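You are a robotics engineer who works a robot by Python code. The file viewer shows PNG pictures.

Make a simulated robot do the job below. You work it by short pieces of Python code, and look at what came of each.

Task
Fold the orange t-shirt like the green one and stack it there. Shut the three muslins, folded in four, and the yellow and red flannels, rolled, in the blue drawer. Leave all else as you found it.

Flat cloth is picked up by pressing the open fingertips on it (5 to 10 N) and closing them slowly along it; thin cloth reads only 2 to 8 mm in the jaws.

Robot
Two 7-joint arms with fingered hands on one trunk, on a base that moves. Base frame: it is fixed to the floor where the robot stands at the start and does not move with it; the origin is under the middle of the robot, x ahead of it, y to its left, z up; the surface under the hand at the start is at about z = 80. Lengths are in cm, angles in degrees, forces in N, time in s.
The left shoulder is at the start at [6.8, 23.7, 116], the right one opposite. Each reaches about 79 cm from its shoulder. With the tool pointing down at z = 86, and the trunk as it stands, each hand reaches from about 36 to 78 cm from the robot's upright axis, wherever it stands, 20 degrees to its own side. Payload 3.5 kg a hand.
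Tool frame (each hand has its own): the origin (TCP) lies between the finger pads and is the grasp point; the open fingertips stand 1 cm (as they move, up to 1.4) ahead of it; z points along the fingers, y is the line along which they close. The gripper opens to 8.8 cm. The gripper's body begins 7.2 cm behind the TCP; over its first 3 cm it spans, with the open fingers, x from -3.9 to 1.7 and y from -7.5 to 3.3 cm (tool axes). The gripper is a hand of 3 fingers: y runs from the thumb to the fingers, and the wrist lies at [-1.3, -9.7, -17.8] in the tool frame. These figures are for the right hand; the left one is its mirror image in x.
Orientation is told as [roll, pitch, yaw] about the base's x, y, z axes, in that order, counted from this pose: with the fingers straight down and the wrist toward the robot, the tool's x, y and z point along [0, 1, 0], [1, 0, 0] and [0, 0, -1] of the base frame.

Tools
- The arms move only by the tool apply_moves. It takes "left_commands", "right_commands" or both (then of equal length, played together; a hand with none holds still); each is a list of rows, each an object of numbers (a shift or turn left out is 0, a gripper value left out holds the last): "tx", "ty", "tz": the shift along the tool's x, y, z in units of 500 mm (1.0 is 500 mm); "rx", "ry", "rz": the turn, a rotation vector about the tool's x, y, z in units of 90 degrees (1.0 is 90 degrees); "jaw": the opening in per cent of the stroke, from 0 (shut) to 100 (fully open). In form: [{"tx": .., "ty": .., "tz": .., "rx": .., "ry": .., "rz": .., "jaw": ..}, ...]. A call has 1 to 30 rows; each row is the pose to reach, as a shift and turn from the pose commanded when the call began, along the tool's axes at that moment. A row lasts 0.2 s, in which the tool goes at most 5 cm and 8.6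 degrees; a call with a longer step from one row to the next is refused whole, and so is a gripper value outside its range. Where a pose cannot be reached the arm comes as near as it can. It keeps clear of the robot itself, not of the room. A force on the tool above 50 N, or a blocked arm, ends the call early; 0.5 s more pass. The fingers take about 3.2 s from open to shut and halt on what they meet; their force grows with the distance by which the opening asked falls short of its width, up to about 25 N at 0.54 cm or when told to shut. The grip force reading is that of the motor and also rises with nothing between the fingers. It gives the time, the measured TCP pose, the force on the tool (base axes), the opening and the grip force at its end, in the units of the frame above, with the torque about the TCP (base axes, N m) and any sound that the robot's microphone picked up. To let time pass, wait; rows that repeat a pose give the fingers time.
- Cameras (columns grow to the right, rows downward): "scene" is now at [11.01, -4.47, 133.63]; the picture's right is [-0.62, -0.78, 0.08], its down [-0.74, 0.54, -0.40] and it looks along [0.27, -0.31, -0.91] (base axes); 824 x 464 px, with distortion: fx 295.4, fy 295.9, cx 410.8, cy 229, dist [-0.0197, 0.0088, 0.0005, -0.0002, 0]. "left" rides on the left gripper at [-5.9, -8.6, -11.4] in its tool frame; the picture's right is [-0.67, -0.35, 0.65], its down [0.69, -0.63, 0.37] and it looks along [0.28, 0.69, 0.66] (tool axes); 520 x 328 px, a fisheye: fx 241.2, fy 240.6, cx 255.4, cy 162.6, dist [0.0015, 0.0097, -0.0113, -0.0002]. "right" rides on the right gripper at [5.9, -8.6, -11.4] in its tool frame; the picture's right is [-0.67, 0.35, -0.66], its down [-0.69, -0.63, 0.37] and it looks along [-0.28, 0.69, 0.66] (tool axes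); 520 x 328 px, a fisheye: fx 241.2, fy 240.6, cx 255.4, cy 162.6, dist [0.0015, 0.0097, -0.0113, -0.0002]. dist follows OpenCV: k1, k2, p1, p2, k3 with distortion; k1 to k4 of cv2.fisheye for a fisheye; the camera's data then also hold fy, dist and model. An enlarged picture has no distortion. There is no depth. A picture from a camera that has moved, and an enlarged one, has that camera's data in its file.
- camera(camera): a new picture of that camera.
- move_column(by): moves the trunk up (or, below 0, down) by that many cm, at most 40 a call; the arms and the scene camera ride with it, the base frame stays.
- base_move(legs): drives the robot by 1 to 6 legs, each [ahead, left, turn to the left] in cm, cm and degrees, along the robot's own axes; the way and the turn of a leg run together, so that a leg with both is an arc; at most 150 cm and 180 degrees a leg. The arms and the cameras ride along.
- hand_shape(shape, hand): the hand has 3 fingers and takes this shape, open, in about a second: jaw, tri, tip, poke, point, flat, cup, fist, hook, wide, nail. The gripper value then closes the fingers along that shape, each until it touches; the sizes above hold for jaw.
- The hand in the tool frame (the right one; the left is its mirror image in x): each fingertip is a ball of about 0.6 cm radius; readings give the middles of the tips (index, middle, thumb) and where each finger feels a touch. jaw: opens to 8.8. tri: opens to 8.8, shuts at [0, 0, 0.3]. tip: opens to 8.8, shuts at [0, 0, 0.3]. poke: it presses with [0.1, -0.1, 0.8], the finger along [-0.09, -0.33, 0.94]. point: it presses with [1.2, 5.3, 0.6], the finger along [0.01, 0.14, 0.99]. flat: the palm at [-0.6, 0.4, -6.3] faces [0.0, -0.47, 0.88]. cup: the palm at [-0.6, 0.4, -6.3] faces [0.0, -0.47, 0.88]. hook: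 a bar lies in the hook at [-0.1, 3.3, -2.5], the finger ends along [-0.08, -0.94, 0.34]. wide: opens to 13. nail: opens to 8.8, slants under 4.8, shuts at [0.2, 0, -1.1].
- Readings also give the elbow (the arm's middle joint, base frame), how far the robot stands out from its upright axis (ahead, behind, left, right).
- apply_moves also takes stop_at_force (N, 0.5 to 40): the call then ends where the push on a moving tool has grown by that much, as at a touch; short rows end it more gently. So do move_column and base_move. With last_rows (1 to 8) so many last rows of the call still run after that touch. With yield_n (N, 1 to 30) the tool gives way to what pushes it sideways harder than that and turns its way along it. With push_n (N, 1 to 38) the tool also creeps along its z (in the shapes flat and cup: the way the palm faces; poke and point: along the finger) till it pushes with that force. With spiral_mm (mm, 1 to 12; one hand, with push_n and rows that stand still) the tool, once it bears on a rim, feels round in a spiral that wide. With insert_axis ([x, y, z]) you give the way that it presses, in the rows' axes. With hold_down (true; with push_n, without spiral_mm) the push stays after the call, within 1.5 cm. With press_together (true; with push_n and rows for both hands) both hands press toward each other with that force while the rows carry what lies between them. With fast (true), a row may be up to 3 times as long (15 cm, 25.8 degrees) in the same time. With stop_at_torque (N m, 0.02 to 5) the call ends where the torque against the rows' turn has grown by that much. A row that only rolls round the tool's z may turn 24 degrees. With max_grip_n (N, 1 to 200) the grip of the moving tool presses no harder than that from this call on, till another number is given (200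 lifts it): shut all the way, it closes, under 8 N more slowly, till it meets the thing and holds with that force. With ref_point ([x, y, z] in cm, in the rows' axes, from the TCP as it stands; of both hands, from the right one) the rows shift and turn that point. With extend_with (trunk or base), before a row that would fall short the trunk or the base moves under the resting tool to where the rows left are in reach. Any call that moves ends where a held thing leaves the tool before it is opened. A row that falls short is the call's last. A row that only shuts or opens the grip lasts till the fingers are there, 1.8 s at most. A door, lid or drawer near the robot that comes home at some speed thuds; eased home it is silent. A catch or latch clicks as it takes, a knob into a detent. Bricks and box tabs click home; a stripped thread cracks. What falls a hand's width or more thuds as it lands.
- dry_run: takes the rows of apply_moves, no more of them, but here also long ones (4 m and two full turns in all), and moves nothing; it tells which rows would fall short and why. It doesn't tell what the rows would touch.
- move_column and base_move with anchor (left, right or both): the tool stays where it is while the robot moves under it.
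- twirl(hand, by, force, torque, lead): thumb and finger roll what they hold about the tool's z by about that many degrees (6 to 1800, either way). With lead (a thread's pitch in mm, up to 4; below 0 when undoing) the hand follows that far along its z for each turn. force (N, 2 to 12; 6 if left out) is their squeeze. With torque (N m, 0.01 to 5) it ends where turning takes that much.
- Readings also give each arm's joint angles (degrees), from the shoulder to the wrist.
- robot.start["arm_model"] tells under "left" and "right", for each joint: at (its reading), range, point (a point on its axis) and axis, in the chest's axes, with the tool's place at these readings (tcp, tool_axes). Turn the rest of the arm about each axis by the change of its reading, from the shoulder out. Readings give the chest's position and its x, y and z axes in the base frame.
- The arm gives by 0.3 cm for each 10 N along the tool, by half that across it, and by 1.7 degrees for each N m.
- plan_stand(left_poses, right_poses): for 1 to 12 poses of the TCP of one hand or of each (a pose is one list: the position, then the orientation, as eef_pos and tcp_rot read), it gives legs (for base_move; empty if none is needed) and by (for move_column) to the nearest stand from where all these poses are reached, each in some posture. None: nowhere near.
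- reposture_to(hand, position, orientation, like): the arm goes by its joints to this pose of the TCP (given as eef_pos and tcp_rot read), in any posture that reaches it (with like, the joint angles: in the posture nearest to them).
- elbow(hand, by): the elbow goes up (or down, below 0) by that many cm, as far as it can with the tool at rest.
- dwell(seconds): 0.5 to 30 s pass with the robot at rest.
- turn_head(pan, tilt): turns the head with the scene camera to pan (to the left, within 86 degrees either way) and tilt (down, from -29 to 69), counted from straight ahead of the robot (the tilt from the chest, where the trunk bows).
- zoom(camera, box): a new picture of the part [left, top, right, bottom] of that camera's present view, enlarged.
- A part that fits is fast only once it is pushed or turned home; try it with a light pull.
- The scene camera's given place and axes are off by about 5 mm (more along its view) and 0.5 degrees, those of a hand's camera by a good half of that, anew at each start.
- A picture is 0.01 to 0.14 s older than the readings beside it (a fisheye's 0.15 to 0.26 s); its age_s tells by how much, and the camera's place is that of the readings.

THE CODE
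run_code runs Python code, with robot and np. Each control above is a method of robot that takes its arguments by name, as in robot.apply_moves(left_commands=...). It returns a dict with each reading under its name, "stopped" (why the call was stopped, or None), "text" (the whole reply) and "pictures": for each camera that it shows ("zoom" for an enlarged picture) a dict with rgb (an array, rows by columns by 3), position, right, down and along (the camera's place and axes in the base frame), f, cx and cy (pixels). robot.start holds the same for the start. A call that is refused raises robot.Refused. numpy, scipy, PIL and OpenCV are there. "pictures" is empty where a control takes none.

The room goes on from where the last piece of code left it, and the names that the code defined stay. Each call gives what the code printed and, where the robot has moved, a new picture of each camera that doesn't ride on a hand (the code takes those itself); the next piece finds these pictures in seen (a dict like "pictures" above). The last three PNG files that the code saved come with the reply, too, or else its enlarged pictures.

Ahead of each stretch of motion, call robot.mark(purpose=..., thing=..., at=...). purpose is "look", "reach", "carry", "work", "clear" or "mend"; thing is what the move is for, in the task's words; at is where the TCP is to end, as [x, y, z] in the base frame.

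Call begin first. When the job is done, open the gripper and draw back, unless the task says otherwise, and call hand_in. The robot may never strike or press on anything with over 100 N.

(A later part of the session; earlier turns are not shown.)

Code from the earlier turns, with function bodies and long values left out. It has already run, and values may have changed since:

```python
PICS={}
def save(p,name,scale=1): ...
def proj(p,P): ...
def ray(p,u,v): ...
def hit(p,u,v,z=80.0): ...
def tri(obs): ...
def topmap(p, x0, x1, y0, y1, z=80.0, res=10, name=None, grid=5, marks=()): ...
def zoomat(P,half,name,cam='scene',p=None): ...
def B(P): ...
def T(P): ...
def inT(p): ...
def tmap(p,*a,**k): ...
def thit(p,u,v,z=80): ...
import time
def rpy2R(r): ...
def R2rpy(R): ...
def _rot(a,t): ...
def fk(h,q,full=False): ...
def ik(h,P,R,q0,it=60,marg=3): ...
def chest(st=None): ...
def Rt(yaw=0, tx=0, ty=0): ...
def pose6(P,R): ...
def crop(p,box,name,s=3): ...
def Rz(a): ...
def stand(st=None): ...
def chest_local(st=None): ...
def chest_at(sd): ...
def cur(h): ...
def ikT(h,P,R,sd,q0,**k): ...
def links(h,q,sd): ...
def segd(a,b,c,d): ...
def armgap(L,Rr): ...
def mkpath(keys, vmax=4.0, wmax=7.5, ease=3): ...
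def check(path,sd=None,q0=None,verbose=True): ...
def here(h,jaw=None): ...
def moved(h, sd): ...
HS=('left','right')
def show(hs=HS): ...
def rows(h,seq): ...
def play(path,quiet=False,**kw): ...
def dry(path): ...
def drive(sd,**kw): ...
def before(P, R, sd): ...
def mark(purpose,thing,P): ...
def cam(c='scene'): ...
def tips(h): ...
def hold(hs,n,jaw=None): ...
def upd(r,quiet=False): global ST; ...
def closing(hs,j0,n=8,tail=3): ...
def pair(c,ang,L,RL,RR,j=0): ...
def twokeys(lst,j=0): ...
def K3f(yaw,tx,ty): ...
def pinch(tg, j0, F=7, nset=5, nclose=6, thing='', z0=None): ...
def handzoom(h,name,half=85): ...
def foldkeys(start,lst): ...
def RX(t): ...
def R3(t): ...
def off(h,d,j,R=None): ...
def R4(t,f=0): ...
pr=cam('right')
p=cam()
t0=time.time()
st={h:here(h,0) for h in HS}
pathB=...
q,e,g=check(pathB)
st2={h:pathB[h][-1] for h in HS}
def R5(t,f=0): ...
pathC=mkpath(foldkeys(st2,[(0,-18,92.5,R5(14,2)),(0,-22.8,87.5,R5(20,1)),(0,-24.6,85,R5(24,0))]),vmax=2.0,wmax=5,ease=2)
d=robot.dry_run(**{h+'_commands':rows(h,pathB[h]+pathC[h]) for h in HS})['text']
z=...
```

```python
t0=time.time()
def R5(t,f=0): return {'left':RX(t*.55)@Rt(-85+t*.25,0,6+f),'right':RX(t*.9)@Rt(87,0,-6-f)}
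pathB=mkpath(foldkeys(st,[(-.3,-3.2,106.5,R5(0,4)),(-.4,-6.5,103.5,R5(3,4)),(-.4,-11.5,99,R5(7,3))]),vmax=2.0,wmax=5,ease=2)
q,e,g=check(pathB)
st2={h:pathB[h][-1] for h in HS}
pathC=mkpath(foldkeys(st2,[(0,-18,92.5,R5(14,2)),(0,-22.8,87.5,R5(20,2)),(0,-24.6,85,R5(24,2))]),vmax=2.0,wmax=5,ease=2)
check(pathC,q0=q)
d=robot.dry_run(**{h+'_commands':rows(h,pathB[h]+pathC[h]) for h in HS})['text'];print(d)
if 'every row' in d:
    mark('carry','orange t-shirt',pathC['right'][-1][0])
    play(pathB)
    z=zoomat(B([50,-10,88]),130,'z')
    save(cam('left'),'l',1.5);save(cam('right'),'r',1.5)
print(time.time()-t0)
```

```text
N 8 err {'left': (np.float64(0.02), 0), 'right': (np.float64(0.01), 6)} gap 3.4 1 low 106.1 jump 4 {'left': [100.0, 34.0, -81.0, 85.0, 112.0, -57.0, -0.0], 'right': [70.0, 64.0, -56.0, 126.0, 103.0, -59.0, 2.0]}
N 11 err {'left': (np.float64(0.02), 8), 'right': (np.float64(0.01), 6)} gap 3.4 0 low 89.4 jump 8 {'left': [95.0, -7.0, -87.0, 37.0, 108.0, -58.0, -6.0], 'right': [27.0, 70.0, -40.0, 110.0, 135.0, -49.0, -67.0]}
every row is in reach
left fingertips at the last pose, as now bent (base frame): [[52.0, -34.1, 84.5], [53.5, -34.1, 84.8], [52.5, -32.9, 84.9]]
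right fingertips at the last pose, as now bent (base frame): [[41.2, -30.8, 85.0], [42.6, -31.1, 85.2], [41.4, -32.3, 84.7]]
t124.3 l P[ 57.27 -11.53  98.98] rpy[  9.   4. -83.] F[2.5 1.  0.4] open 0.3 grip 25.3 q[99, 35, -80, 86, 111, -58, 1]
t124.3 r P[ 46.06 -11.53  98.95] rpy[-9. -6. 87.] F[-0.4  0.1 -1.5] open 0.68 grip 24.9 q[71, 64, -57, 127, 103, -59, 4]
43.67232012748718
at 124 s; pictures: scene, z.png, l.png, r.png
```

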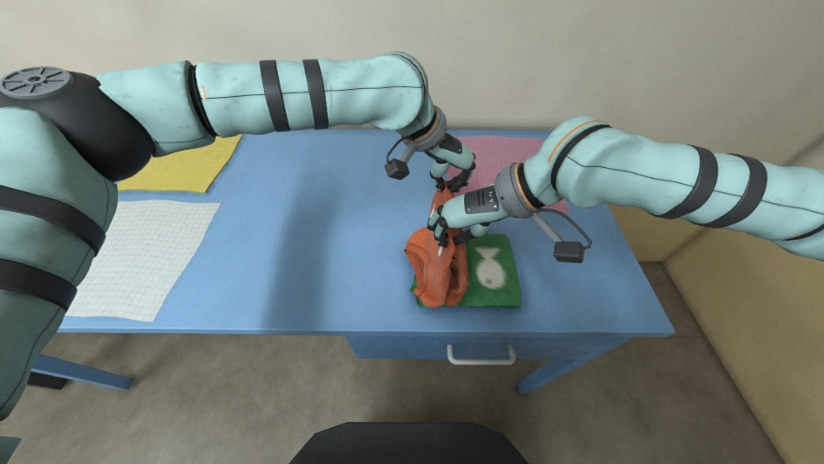

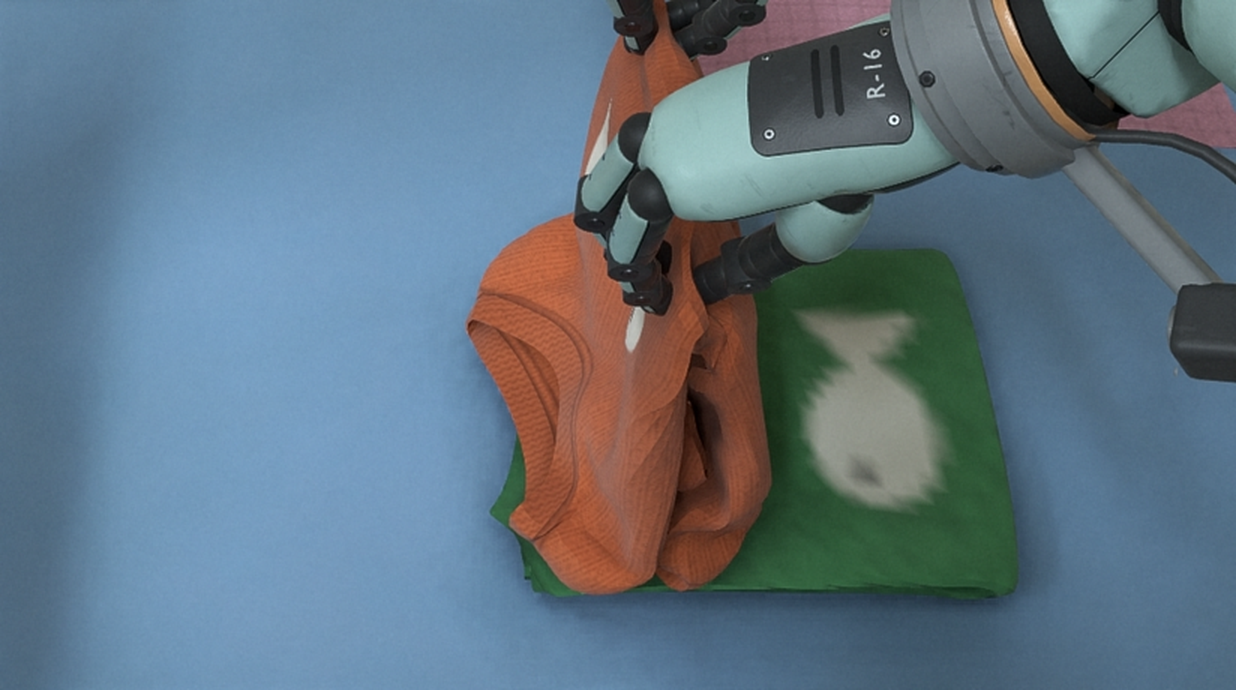

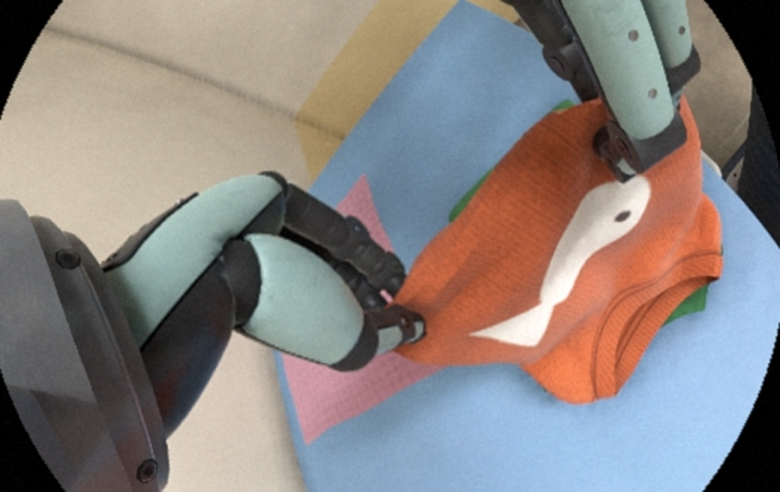

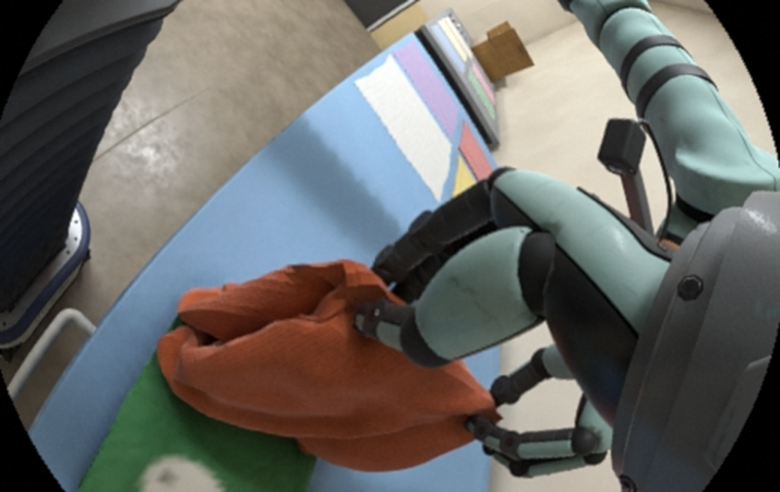

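```python
t0=time.time()
st2={h:here(h,0) for h in HS}
pathC=mkpath(foldkeys(st2,[(0,-18.3,92.7,R5(14,2)),(0,-23,87.7,R5(20,2)),(0,-24.8,85.2,R5(24,2))]),vmax=2.0,wmax=5,ease=2)
mark('carry','orange t-shirt',pathC['right'][-1][0])
play(pathC)
z=zoomat(B([50,-16,84]),110,'z')
tmap(z,38,68,-34,2,z=83,res=26,name='m1',marks=np.r_[tips('left'),tips('right')])
save(cam('right'),'r',1.5)
print(time.time()-t0)
```

```text
t127.5 l P[ 57.33 -24.74  85.24] rpy[ 11.  13. -79.] F[ 1.   1.8 -0.4] open 0.3 grip 25.4 q[95, -5, -86, 40, 106, -58, -4]
t127.5 r P[ 46.06 -24.75  85.14] rpy[ -7. -22.  87.] F[-0.7  0.7 -0.2] open 0.65 grip 25.4 q[27, 71, -39, 111, 134, -49, -66]
67.63547134399414
at 128 s; pictures: scene, z.png, m1.png, r.png
```

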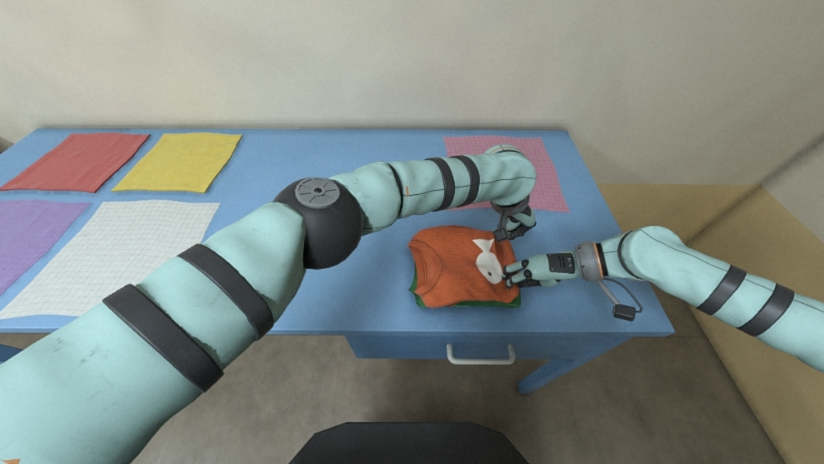

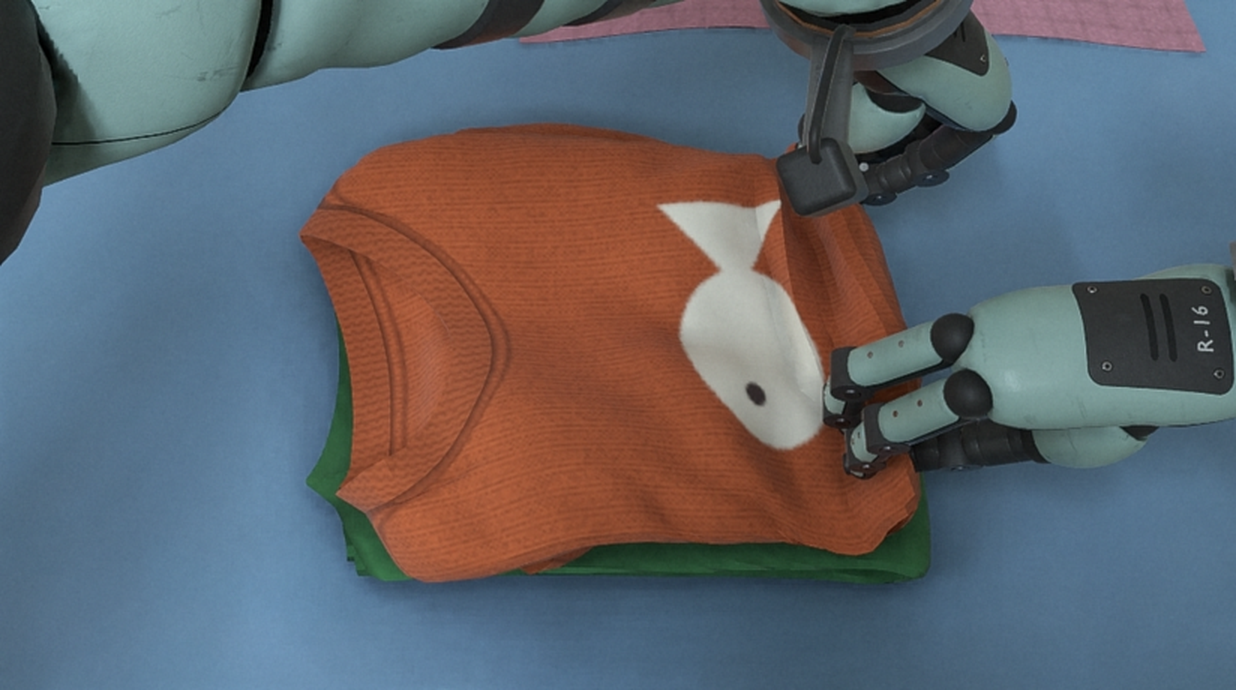

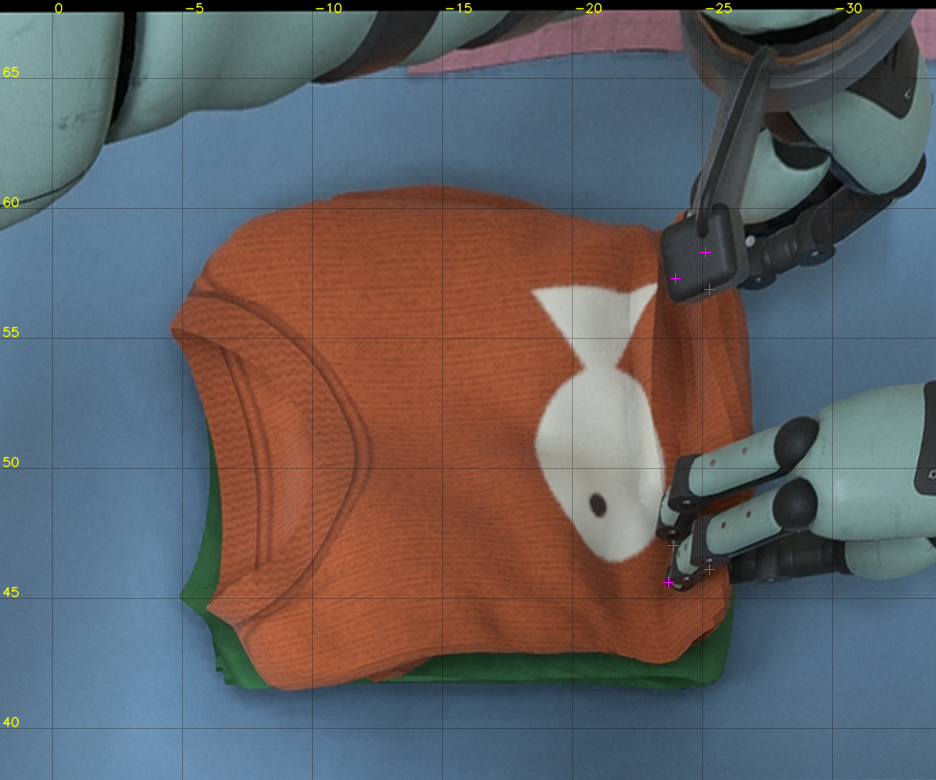

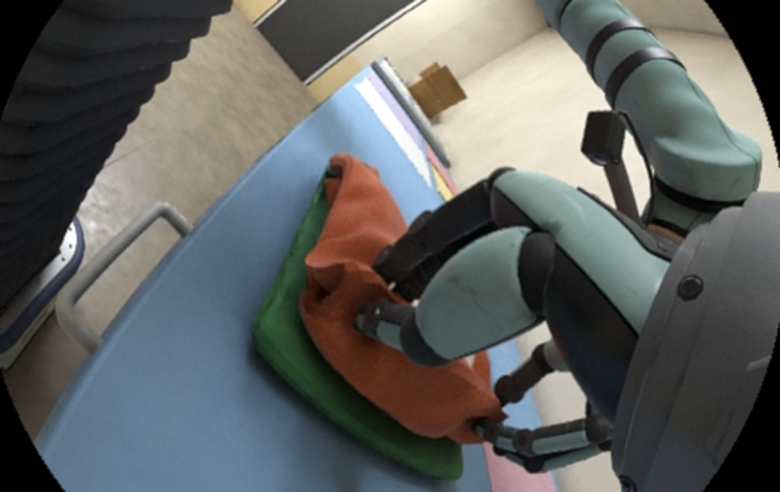

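```python
t0=time.time()
pr=cam('right');d1=PICS['d1']
for a,b in [((571,292),(186,230)),((836,292),(96,347)),((583,350),(165,210)),((837,350),(66,305))]:
    print(np.round(T(tri([(d1,a[0]/1.5,a[1]/1.5),(pr,b[0]/1.5,b[1]/1.5)])),1))
st={h:here(h,0) for h in HS}
D=[([0,-0.3,-0.6],0),([0,-0.3,-0.6],2.6),([0,-0.7,0.6],2.6),([0,-1.2,2.6],2.8),([0,-1.2,5],3)]
TL=[0,0,-1,-4,-8]
path={h:[off(h,d,j,RX(t)@st[h][1]) for (d,j),t in zip(D,TL)] for h in HS}
q,e,g=check(path)
mark('clear','orange t-shirt',path['right'][-1][0])
play(path)
z=zoomat(B([50,-16,84]),110,'z')
save(cam('right'),'r',1.5)
print(time.time()-t0)
```

```text
[ 38.7 -13.4  70.9]
[ 38.8 -26.5  70.6]
[ 36.1 -13.6  70.8]
[ 35.9 -25.8  70.6]
N 5 err {'left': (np.float64(0.01), 3), 'right': (np.float64(0.01), 4)} gap 3.7 0 low 88.9 jump 8 {'left': [97.0, 1.0, -83.0, 49.0, 106.0, -54.0, -2.0], 'right': [35.0, 79.0, -41.0, 117.0, 130.0, -50.0, -52.0]}
t129.6 l P[ 57.22 -25.86  90.28] rpy[  9.   5. -79.] F[ 0.6  0.4 -1.6] open 2.98 grip 0.1 q[98, 2, -85, 51, 106, -53, 0]
t129.6 r P[ 46.1  -25.89  90.19] rpy[ -7. -14.  87.] F[-0.  -0.4 -0.5] open 3.0 grip 0.0 q[35, 79, -40, 118, 129, -50, -51]
32.43751764297485
at 130 s; pictures: scene, z.png, r.png
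```

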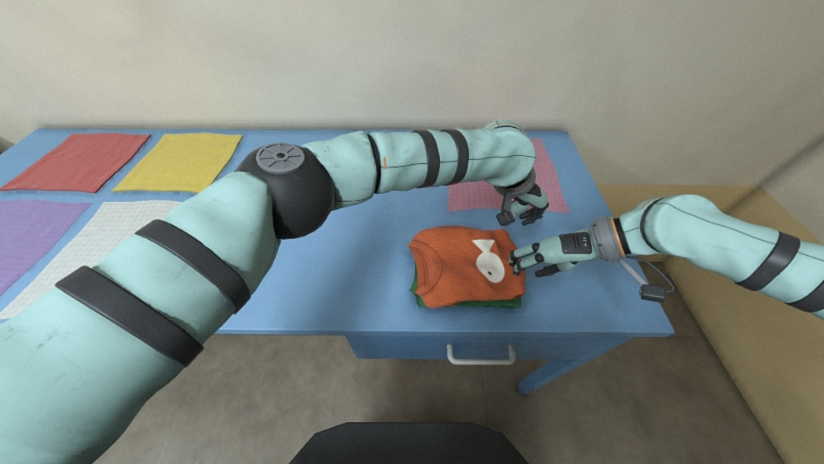

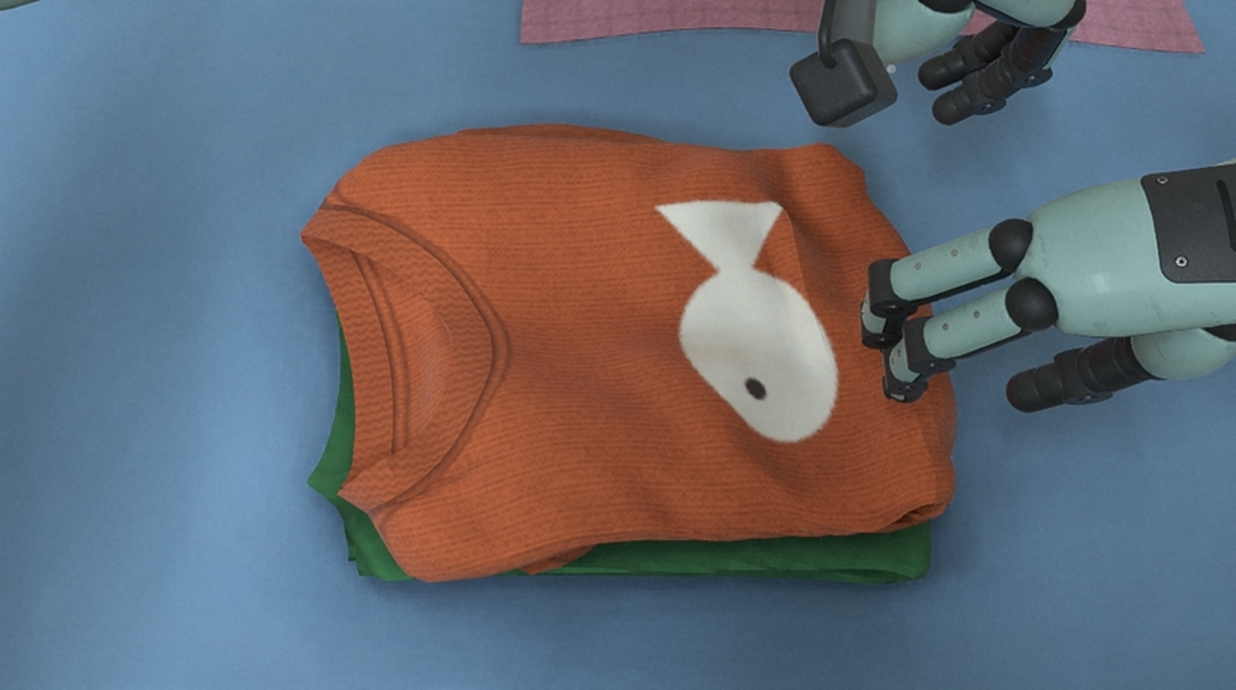

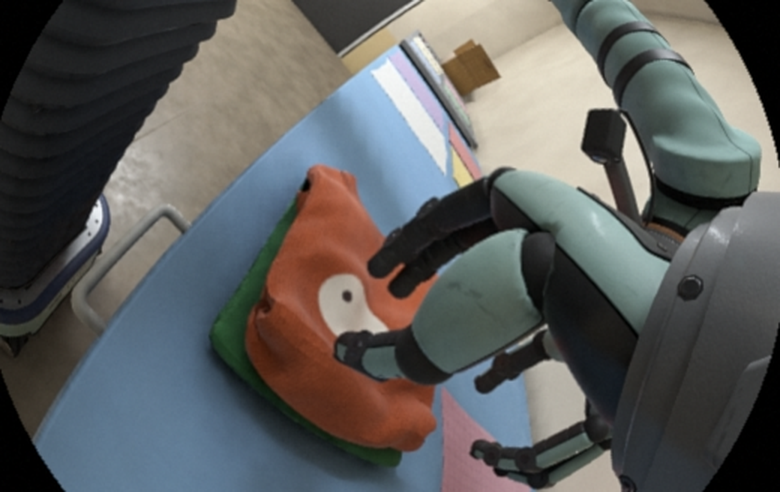

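```python
t0=time.time()
p=cam();print('wall corner',thit(p,663,262,0),thit(p,824,420,0))
SD=np.array([13.3,-29.8,0])
PL,RL=before([82,-16.7,87],Rt(0),SD);PR,RR=before([82,-43.5,87],Rt(0),SD)
keys={'left':[here('left',3),([66,-8,91],Rt(-40),3),(PL,RL,3)],'right':[here('right',3),([57,-23,91.5],Rt(45),3),(PR,RR,3)]}
path=mkpath(keys,vmax=4,ease=2);q,e,g=check(path);dry(path)
check({'left':[(np.array([83.4,-16.7,81]),Rt(0),3)],'right':[(np.array([83.4,-43.5,81]),Rt(0),3)]},SD,q)
```

```text
wall corner [ 101.59246338 -139.82876018    0.        ] [  31.69743898 -164.32509264    0.        ]
N 13 err {'left': (np.float64(0.01), 1), 'right': (np.float64(0.02), 11)} gap 4.3 0 low 96.1 jump 15 {'left': [94.0, 34.0, -103.0, 58.0, 85.0, -47.0, 74.0], 'right': [76.0, 33.0, -65.0, 59.0, 67.0, -66.0, 67.0]}
dry: every row is in reach
left fingertips at the last pose, as now bent (base frame): [[76.6, -5.2, 86.6], [76.9, -3.7, 86.6], [72.6, -4.0, 86.7]]
right fingertips at the last pose, as now bent (base frame): [[72.5, -30.4, 86.7], [72.3, -31.8, 86.7], [68.1, -30.3, 86.8]]
N 1 err {'left': (np.float64(0.01), 0), 'right': (np.float64(0.02), 0)} gap 10.4 0 low 90.1 jump 17 {'left': [86.0, 25.0, -102.0, 41.0, 86.0, -41.0, 64.0], 'right': [74.0, 25.0, -67.0, 43.0, 64.0, -55.0, 58.0]}
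at 130 s; pictures: scene
```

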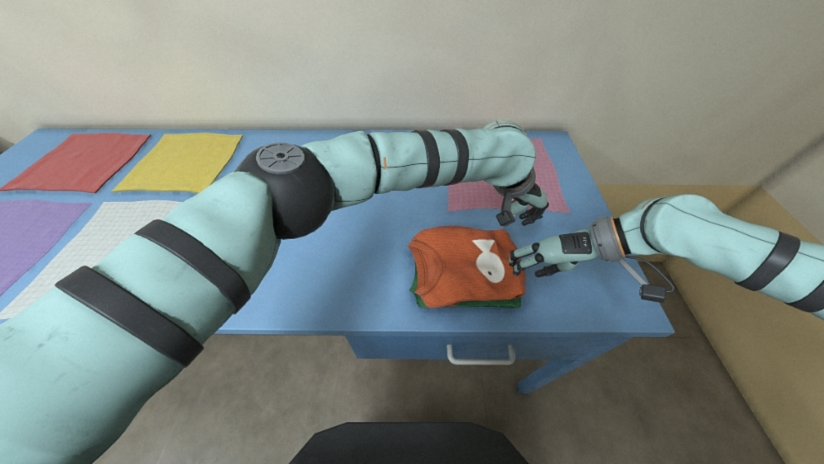

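```python
t0=time.time()
mark('reach','pink muslin',[82,-43.5,87])
play(path)
drive(SD);show()
pl,pr=cam('left'),cam('right')
tmap(pl,64,102,-50,-10,z=80.1,res=22,name='m1',grid=2)
tmap(pr,64,102,-50,-10,z=80.1,res=22,name='m2',grid=2)
z=zoomat(B([80,-30,80]),110,None);tmap(z,64,102,-50,-10,z=80.1,res=22,name='m3',grid=2)
print(time.time()-t0)
```

```text
t133.3 l P[74.4   7.88 86.87] rpy[-0.  0.  0.] F[ 3.   1.1 -0.7] open 2.98 grip 0.0 q[93, 35, -101, 60, 83, -48, 75]
t133.3 r P[ 74.4  -18.65  86.87] rpy[-0.  0.  1.] F[ 0.6 -0.7  0.1] open 3.0 grip 0.0 q[76, 34, -65, 61, 66, -67, 68]
stand [ 13.04 -30.     0.2 ] [74.0, 24.0, 37.0, 38.0]
t135.6 l P[ 82.15 -16.97  86.84] rpy[-0.  0. -0.] F[ 0.3  3.5 -1.1] open 2.98 grip 0.1 q[93, 35, -101, 60, 83, -48, 75]
t135.6 r P[ 82.01 -43.49  86.8 ] rpy[0. 0. 1.] F[ 1.1 -1.3  0.1] open 3.0 grip 0.1 q[76, 34, -65, 61, 67, -67, 68]
7.133886814117432
at 136 s; pictures: scene, m1.png, m2.png, m3.png
```

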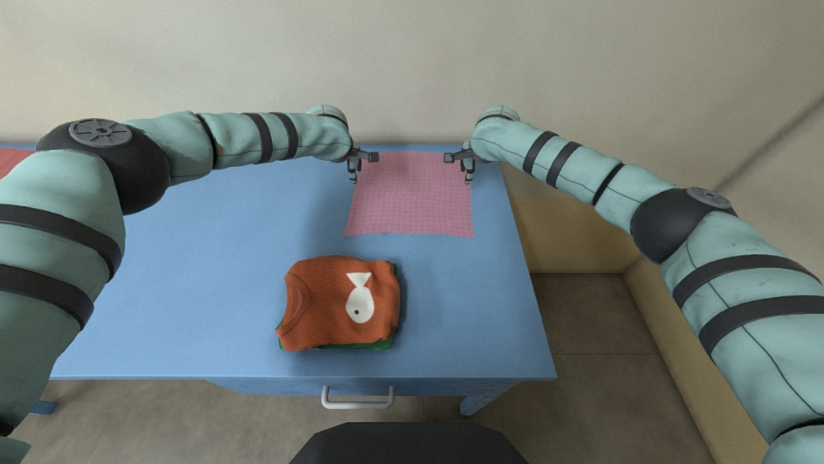

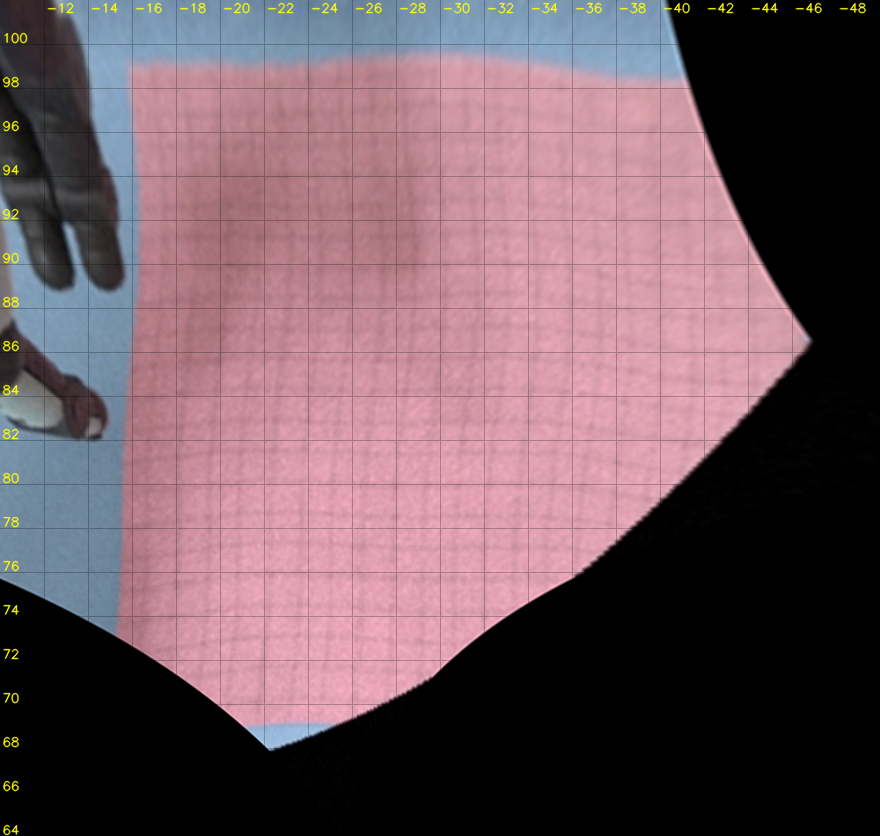

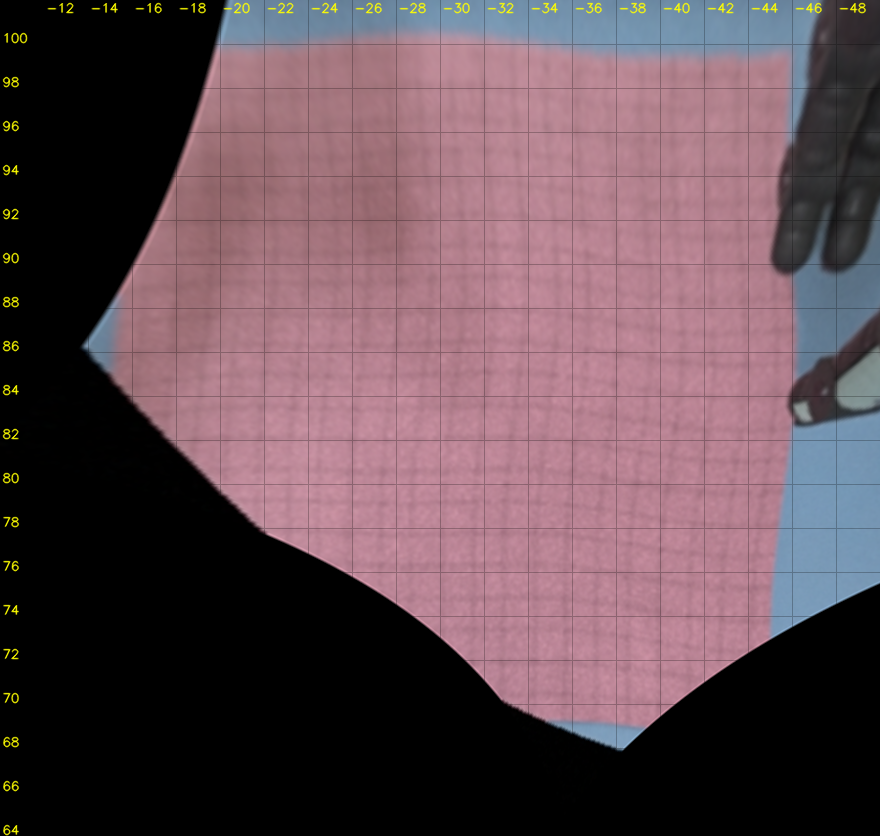

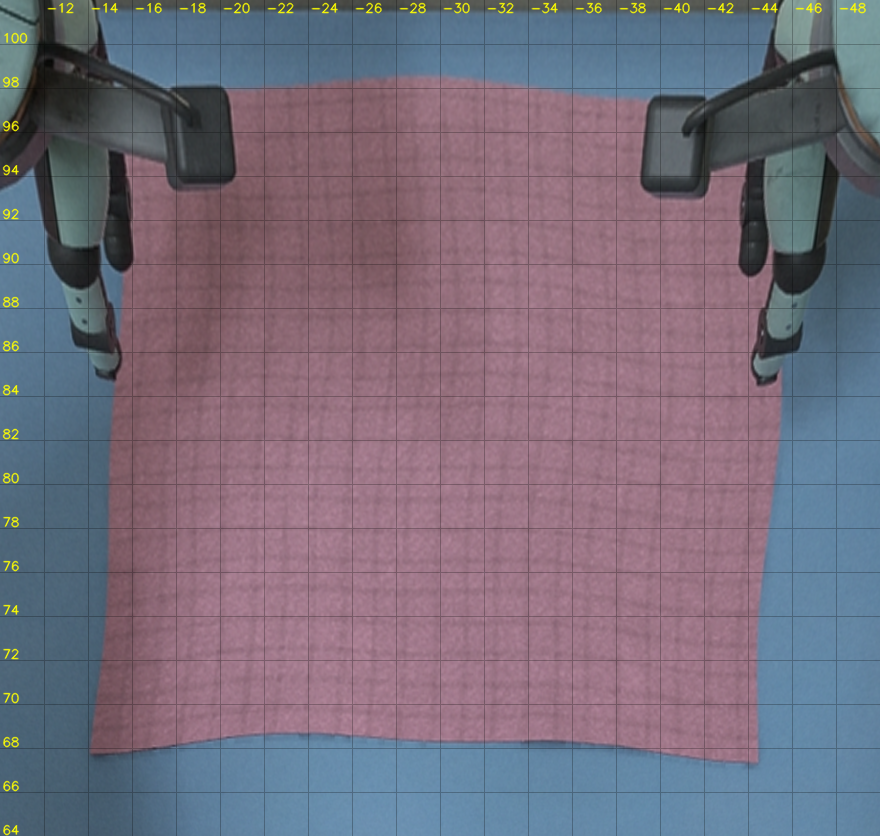

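```python
t0=time.time()
def pinch(tg,j0,F=7,nset=4,nclose=6,thing='',via=None):
    h0=list(tg)[0];mark('reach',thing,tg[h0][0])
    keys={h:[here(h,j0)]+(via[h] if via else [])+[(np.array(tg[h][0])+[0,0,1.6],tg[h][1],j0),(tg[h][0],tg[h][1],j0)] for h in tg}
    path=mkpath(keys,vmax=2.4,ease=2)
    play(path,quiet=True)
    mark('work',thing,tg[h0][0])
    js=[j0]*nset+list(np.linspace(j0,0,nclose+1)[1:])+[0]
    play({h:[(*cur(h),j) for j in js] for h in tg},push_n=F)
    for h in tg: print(h,np.round(tips(h),2).tolist())
pinch({'left':([83.7,-17.3,81.0],Rt(0)),'right':([83.3,-44.2,81.0],Rt(0))},3.0,thing='pink muslin')
handzoom('left','l');handzoom('right','r')
zoomat(B([80,-30,80]),110,'z')
print(time.time()-t0)
```

```text
> right_touch: [[0.43, 0.95, 0.94], -, -]
t141.0 l P[ 83.66 -17.28  80.93] rpy[-0. -0. -0.] F[-1.2 -0.4  6.8] open 0.42 grip 25.1 q[85, 24, -98, 40, 84, -42, 62]
t141.0 r P[ 83.17 -44.06  80.89] rpy[ 0. -0.  0.] F[ 2.  -0.2  7. ] open 0.62 grip 25.0 q[73, 26, -65, 45, 62, -55, 59]
left [[84.34, -17.94, 80.71], [83.92, -16.32, 80.84], [83.32, -17.3, 80.94]]
right [[84.02, -43.85, 80.75], [83.68, -45.02, 80.85], [82.94, -44.12, 80.89]]
24.204439163208008
at 141 s; pictures: scene, l.png, r.png, z.png
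```

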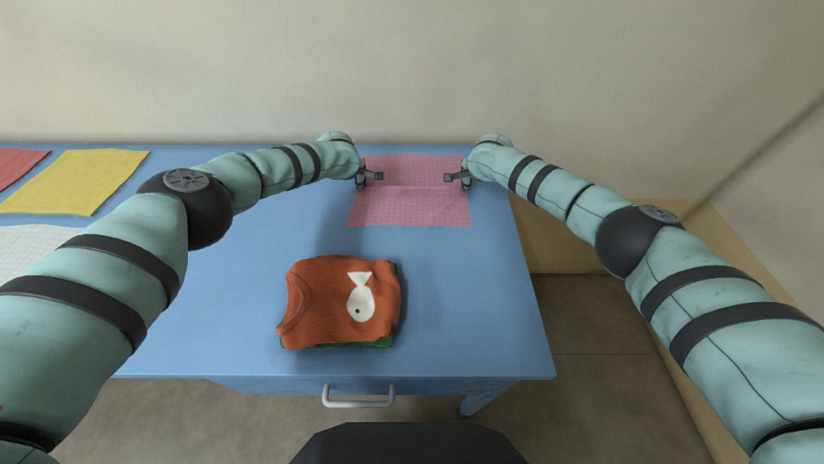

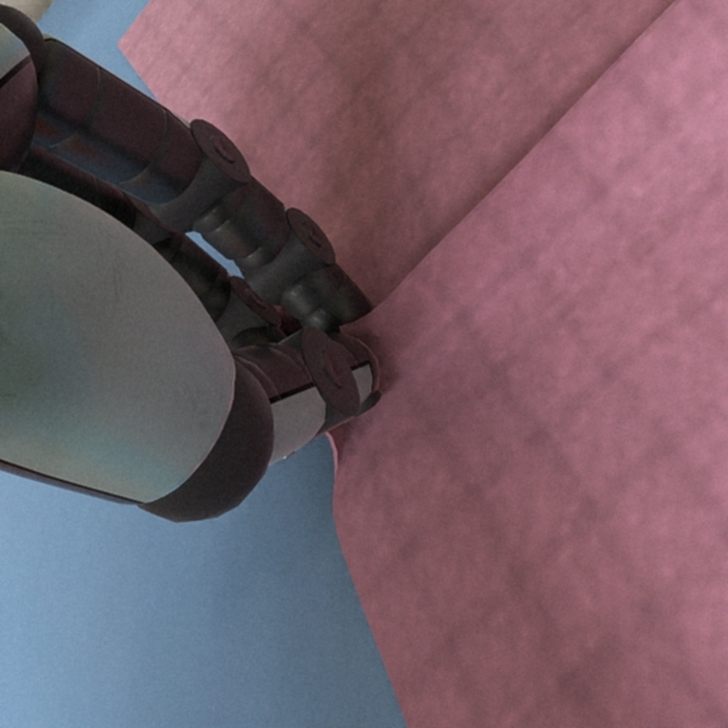

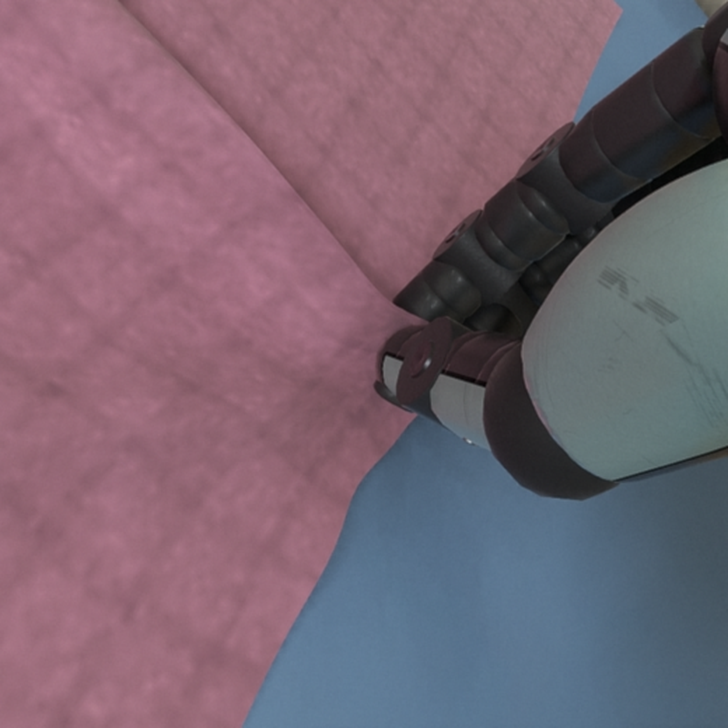

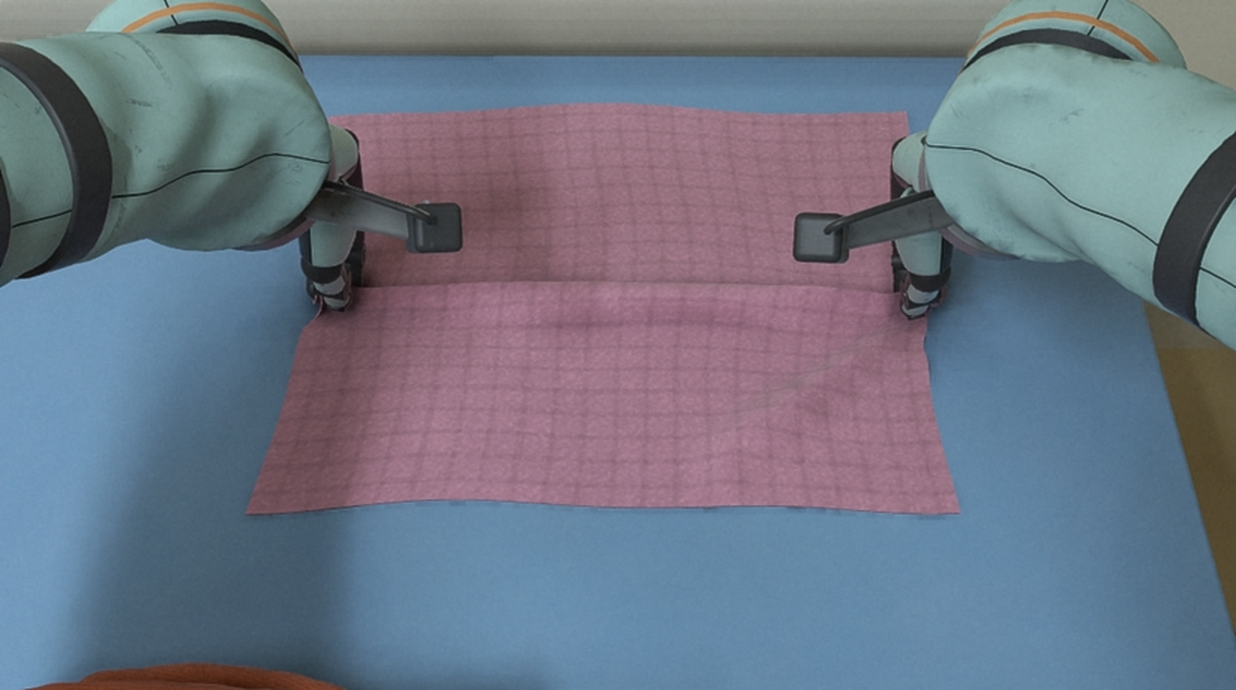

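```python
t0=time.time()
def both(lst,j=0):
    # lst: (du,dv,z,R or {hand:R}) from the present TCPs
    st={h:here(h,j) for h in HS}
    return {h:[st[h]]+[(np.array([st[h][0][0]+du,st[h][0][1]+dv,z]),R[h] if isinstance(R,dict) else R,j) for du,dv,z,R in lst] for h in HS}
k=both([(-1,0,88,Rt(0,-3)),(-4,0,96,Rt(0,-10)),(-8,0,100.5,Rt(0,-15))])
for i in (1,2,3): k['left'][i][0][0]-=0.15*i;k['right'][i][0][0]+=0.02*i
path=mkpath(k,vmax=3,ease=2);check(path)
mark('work','pink muslin',path['right'][-1][0])
play(path)
zoomat(B([75,-30,92]),130,'z');save(cam('left'),'l',1.5);save(cam('right'),'r',1.5)
p=cam()
def onu(p,x,y,u):
    q=inT(p);d=ray(q,x,y);return q['position']+d*(u-q['position'][0])/d[0]
print(onu(PICS['d1'],121/1.5,243/1.5,38.8),onu(PICS['d1'],143/1.5,370/1.5,38.8))
print(time.time()-t0)
```

```text
N 9 err {'left': (np.float64(0.01), 1), 'right': (np.float64(0.02), 0)} gap 10.4 3 low 91.3 jump 9 {'left': [107.0, 53.0, -101.0, 100.0, 64.0, -65.0, 110.0], 'right': [76.0, 52.0, -59.0, 101.0, 61.0, -86.0, 93.0]}
t143.3 l P[ 75.15 -17.22 100.2 ] rpy[  0. -15.   0.] F[ 3.6  2.9 -0.8] open 0.17 grip 24.8 q[106, 54, -100, 101, 64, -67, 110]
t143.3 r P[ 75.33 -44.11 100.16] rpy[ -0. -15.  -0.] F[-0.7 -1.4 -1.9] open 0.47 grip 25.0 q[75, 52, -59, 102, 61, -87, 94]
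[38.8         7.7930732  75.94424723] [38.8         8.22470962 58.07948504]
16.573376655578613
at 145 s; pictures: scene, z.png, l.png, r.png
```

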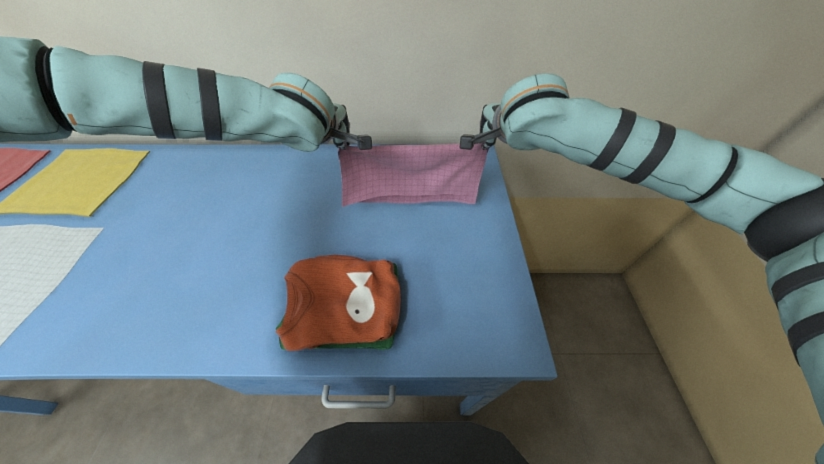

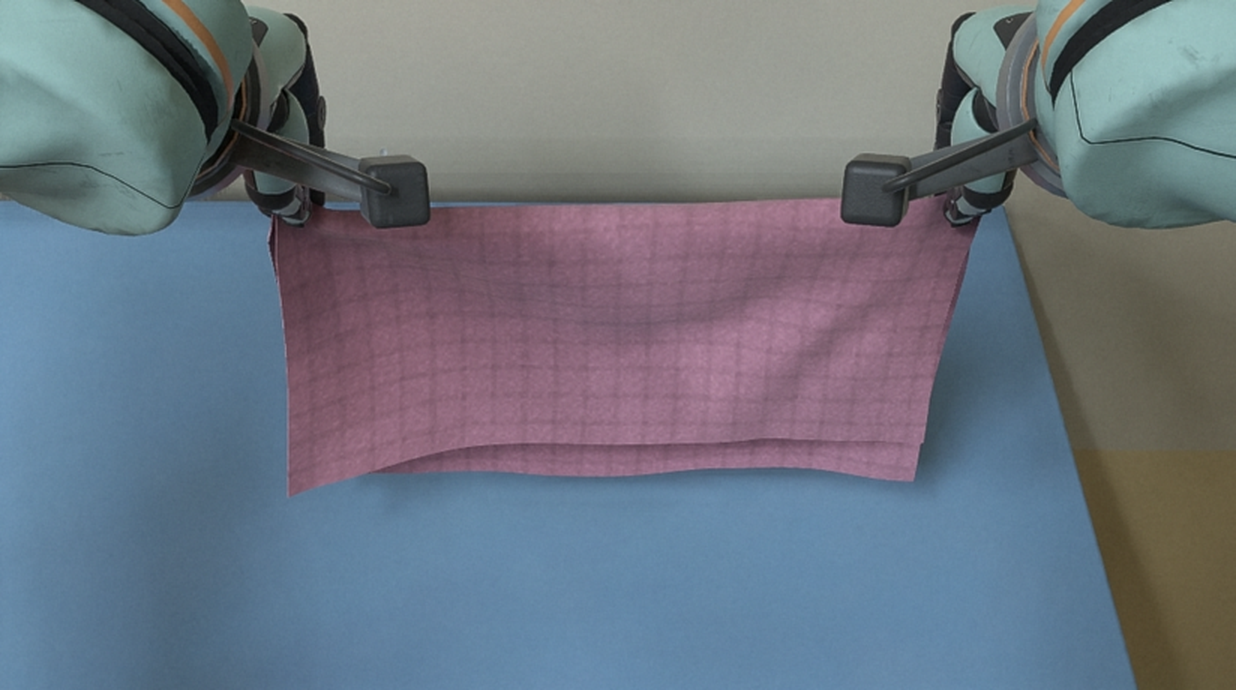

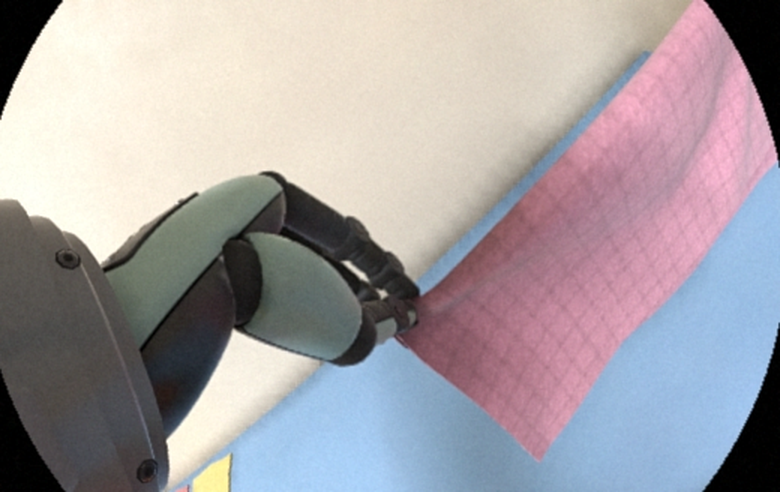

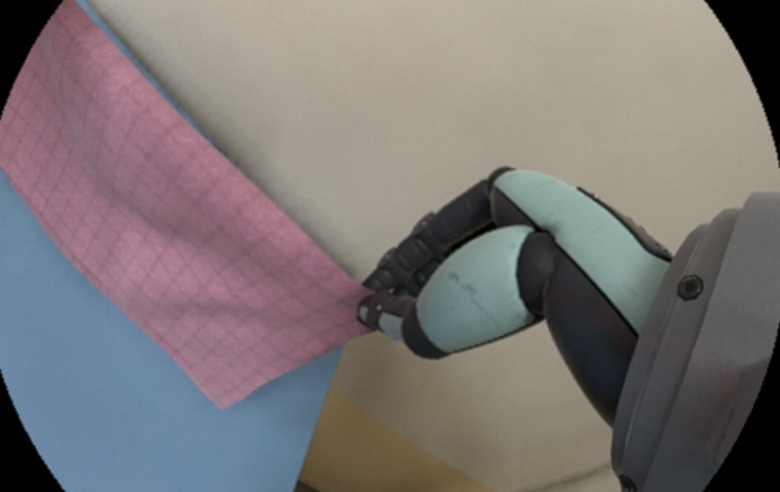

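```python
t0=time.time()
mark('carry','pink muslin',[71,21,100])
drive(np.array([9,35,0]));show()
c=(cur('left')[0]+cur('right')[0])/2;Lp=np.linalg.norm(cur('left')[0]-cur('right')[0]);print(c,Lp)
K=[pair([58,27.5,100],-90,Lp,Rt(0,-8),Rt(0,-8)),
   pair([49.3,24.5,98],-90,Lp,Rt(0,-3),Rt(0,-3))]
path=mkpath(twokeys(K),vmax=2.6,wmax=5,ease=3);check(path);dry(path)
K2=[pair([50.2,24.5,95.4],-90,Lp,Rt(0,0),Rt(0,0)),
   pair([51.8,24.5,92.8],-90,Lp,Rt(0,3),Rt(0,3)),
   pair([57.3,24.5,87],-90,Lp,Rt(0,9),Rt(0,9)),
   pair([62.3,24.5,82.8],-90,Lp,Rt(0,14),Rt(0,14)),
   pair([63.8,24.5,81.6],-90,Lp,Rt(0,16),Rt(0,16))]
path2=mkpath(twokeys(K+K2),vmax=2.0,wmax=5,ease=3);check(path2);dry(path2)
print(time.time()-t0)
```

```text
stand [ 9.39 35.56  0.2 ] [65.0, 24.0, 44.0, 46.0]
t148.7 l P[ 71.37  47.9  100.14] rpy[  0. -15.   0.] F[ 1.4  1.4 -0.8] open 0.17 grip 24.7 q[106, 54, -100, 101, 64, -67, 110]
t148.7 r P[ 71.41  21.1  100.15] rpy[ -0. -15.  -0.] F[-0.7 -2.1 -2. ] open 0.47 grip 24.8 q[75, 52, -59, 102, 61, -87, 94]
[ 71.38919307  34.49794143 100.145     ] 26.802080143153066
N 12 err {'left': (np.float64(0.02), 0), 'right': (np.float64(1.3), 11)} gap 10.3 0 low 87.8 jump 39 {'left': [118.0, 40.0, -101.0, 131.0, 87.0, -94.0, 151.0], 'right': [28.0, 37.0, -0.0, 141.0, 99.0, -154.0, 101.0]}
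dry: every row is in reach
left fingertips at the last pose, as now bent (base frame): [[55.4, 28.7, 97.7], [55.2, 30.3, 97.9], [54.7, 29.3, 98.0]]
right fingertips at the last pose, as now bent (base frame): [[51.3, 3.0, 97.8], [50.8, 1.9, 97.9], [50.3, 2.9, 97.9]]
N 26 err {'left': (np.float64(0.01), 0), 'right': (np.float64(1.02), 12)} gap 10.3 0 low 83.2 jump 38 {'left': [91.0, 28.0, -99.0, 77.0, 89.0, -67.0, 97.0], 'right': [37.0, 22.0, -6.0, 89.0, 58.0, -115.0, 53.0]}
dry: every row is in reach
left fingertips at the last pose, as now bent (base frame): [[69.6, 26.4, 81.1], [69.5, 27.9, 81.4], [69.1, 27.0, 81.6]]
right fingertips at the last pose, as now bent (base frame): [[65.6, 0.7, 81.1], [65.1, -0.5, 81.3], [64.6, 0.5, 81.6]]
16.64216136932373
at 149 s; pictures: scene
```

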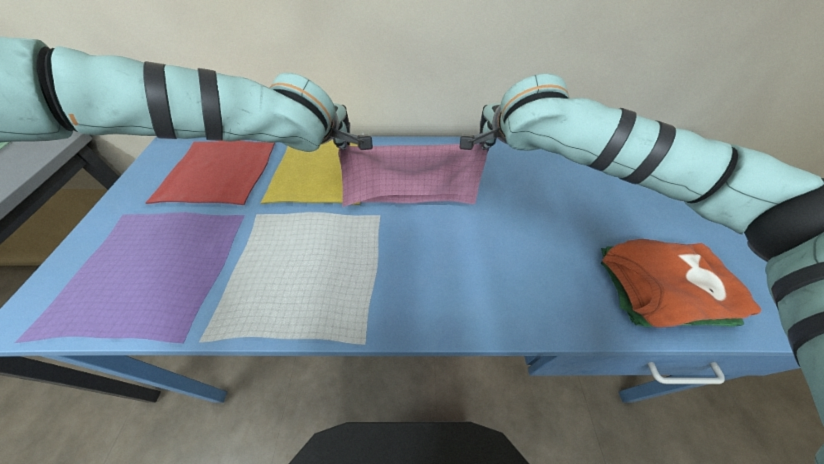

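```python
t0=time.time()
def layaway(u0,vc,Lp,zc=95.4):
    return [pair([u0-0.9,vc,zc+2.6],-90,Lp,Rt(0,-3),Rt(0,-3)),
   pair([u0,vc,zc],-90,Lp,Rt(0,0),Rt(0,0)),
   pair([u0+1.6,vc,zc-2.6],-90,Lp,Rt(0,3),Rt(0,3)),
   pair([u0+7.1,vc,87],-90,Lp,Rt(0,9),Rt(0,9)),
   pair([u0+12.1,vc,82.8],-90,Lp,Rt(0,14),Rt(0,14)),
   pair([u0+13.6,vc,81.6],-90,Lp,Rt(0,16),Rt(0,16))]
K=[pair([60,27,100],-90,Lp,Rt(0,-8),Rt(0,-8))]+layaway(53.2,24.5,Lp)
path=mkpath(twokeys(K[:2]),vmax=2.4,wmax=5,ease=3);q,e,g=check(path)
mark('work','pink muslin',K[-1][1][0])
play(path)
path=mkpath(twokeys(K[2:]),vmax=1.8,wmax=5,ease=2);q,e,g=check(path)
play(path)
z=zoomat(B([60,24,81]),110,'z');tmap(z,44,76,4,46,z=80.3,res=24,name='m1',grid=2)
save(cam('left'),'l',1.5)
print(time.time()-t0)
```

```text
N 12 err {'left': (np.float64(0.02), 11), 'right': (np.float64(0.01), 0)} gap 10.3 0 low 106.6 jump 4 {'left': [116.0, 41.0, -100.0, 126.0, 85.0, -90.0, 144.0], 'right': [61.0, 87.0, -54.0, 140.0, 76.0, -85.0, 102.0]}
t152.5 l P[52.3  37.86 98.05] rpy[ 0. -3. -0.] F[ 0.   2.3 -1. ] open 0.0 grip 24.3 q[116, 42, -100, 126, 86, -91, 144]
t152.5 r P[52.31 11.04 97.97] rpy[ 0. -3.  0.] F[-0.4 -1.2 -0.3] open 0.47 grip 25.0 q[61, 86, -53, 140, 76, -86, 102]
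N 14 err {'left': (np.float64(0.01), 12), 'right': (np.float64(0.01), 12)} gap 10.4 1 low 92.6 jump 7 {'left': [91.0, 25.0, -97.0, 67.0, 92.0, -66.0, 88.0], 'right': [63.0, 52.0, -63.0, 81.0, 81.0, -76.0, 66.0]}
t156.0 l P[66.78 37.87 81.57] rpy[-0. 16. -0.] F[ 0.7 -0.5  1.1] open 0.0 grip 24.7 q[90, 26, -96, 68, 91, -66, 89]
t156.0 r P[66.81 11.18 81.58] rpy[ 0. 16.  0.] F[ 0.6  0.6 -0.2] open 0.23 grip 25.1 q[63, 53, -63, 82, 81, -76, 66]
40.75533628463745
at 156 s; pictures: scene, z.png, m1.png, l.png
```

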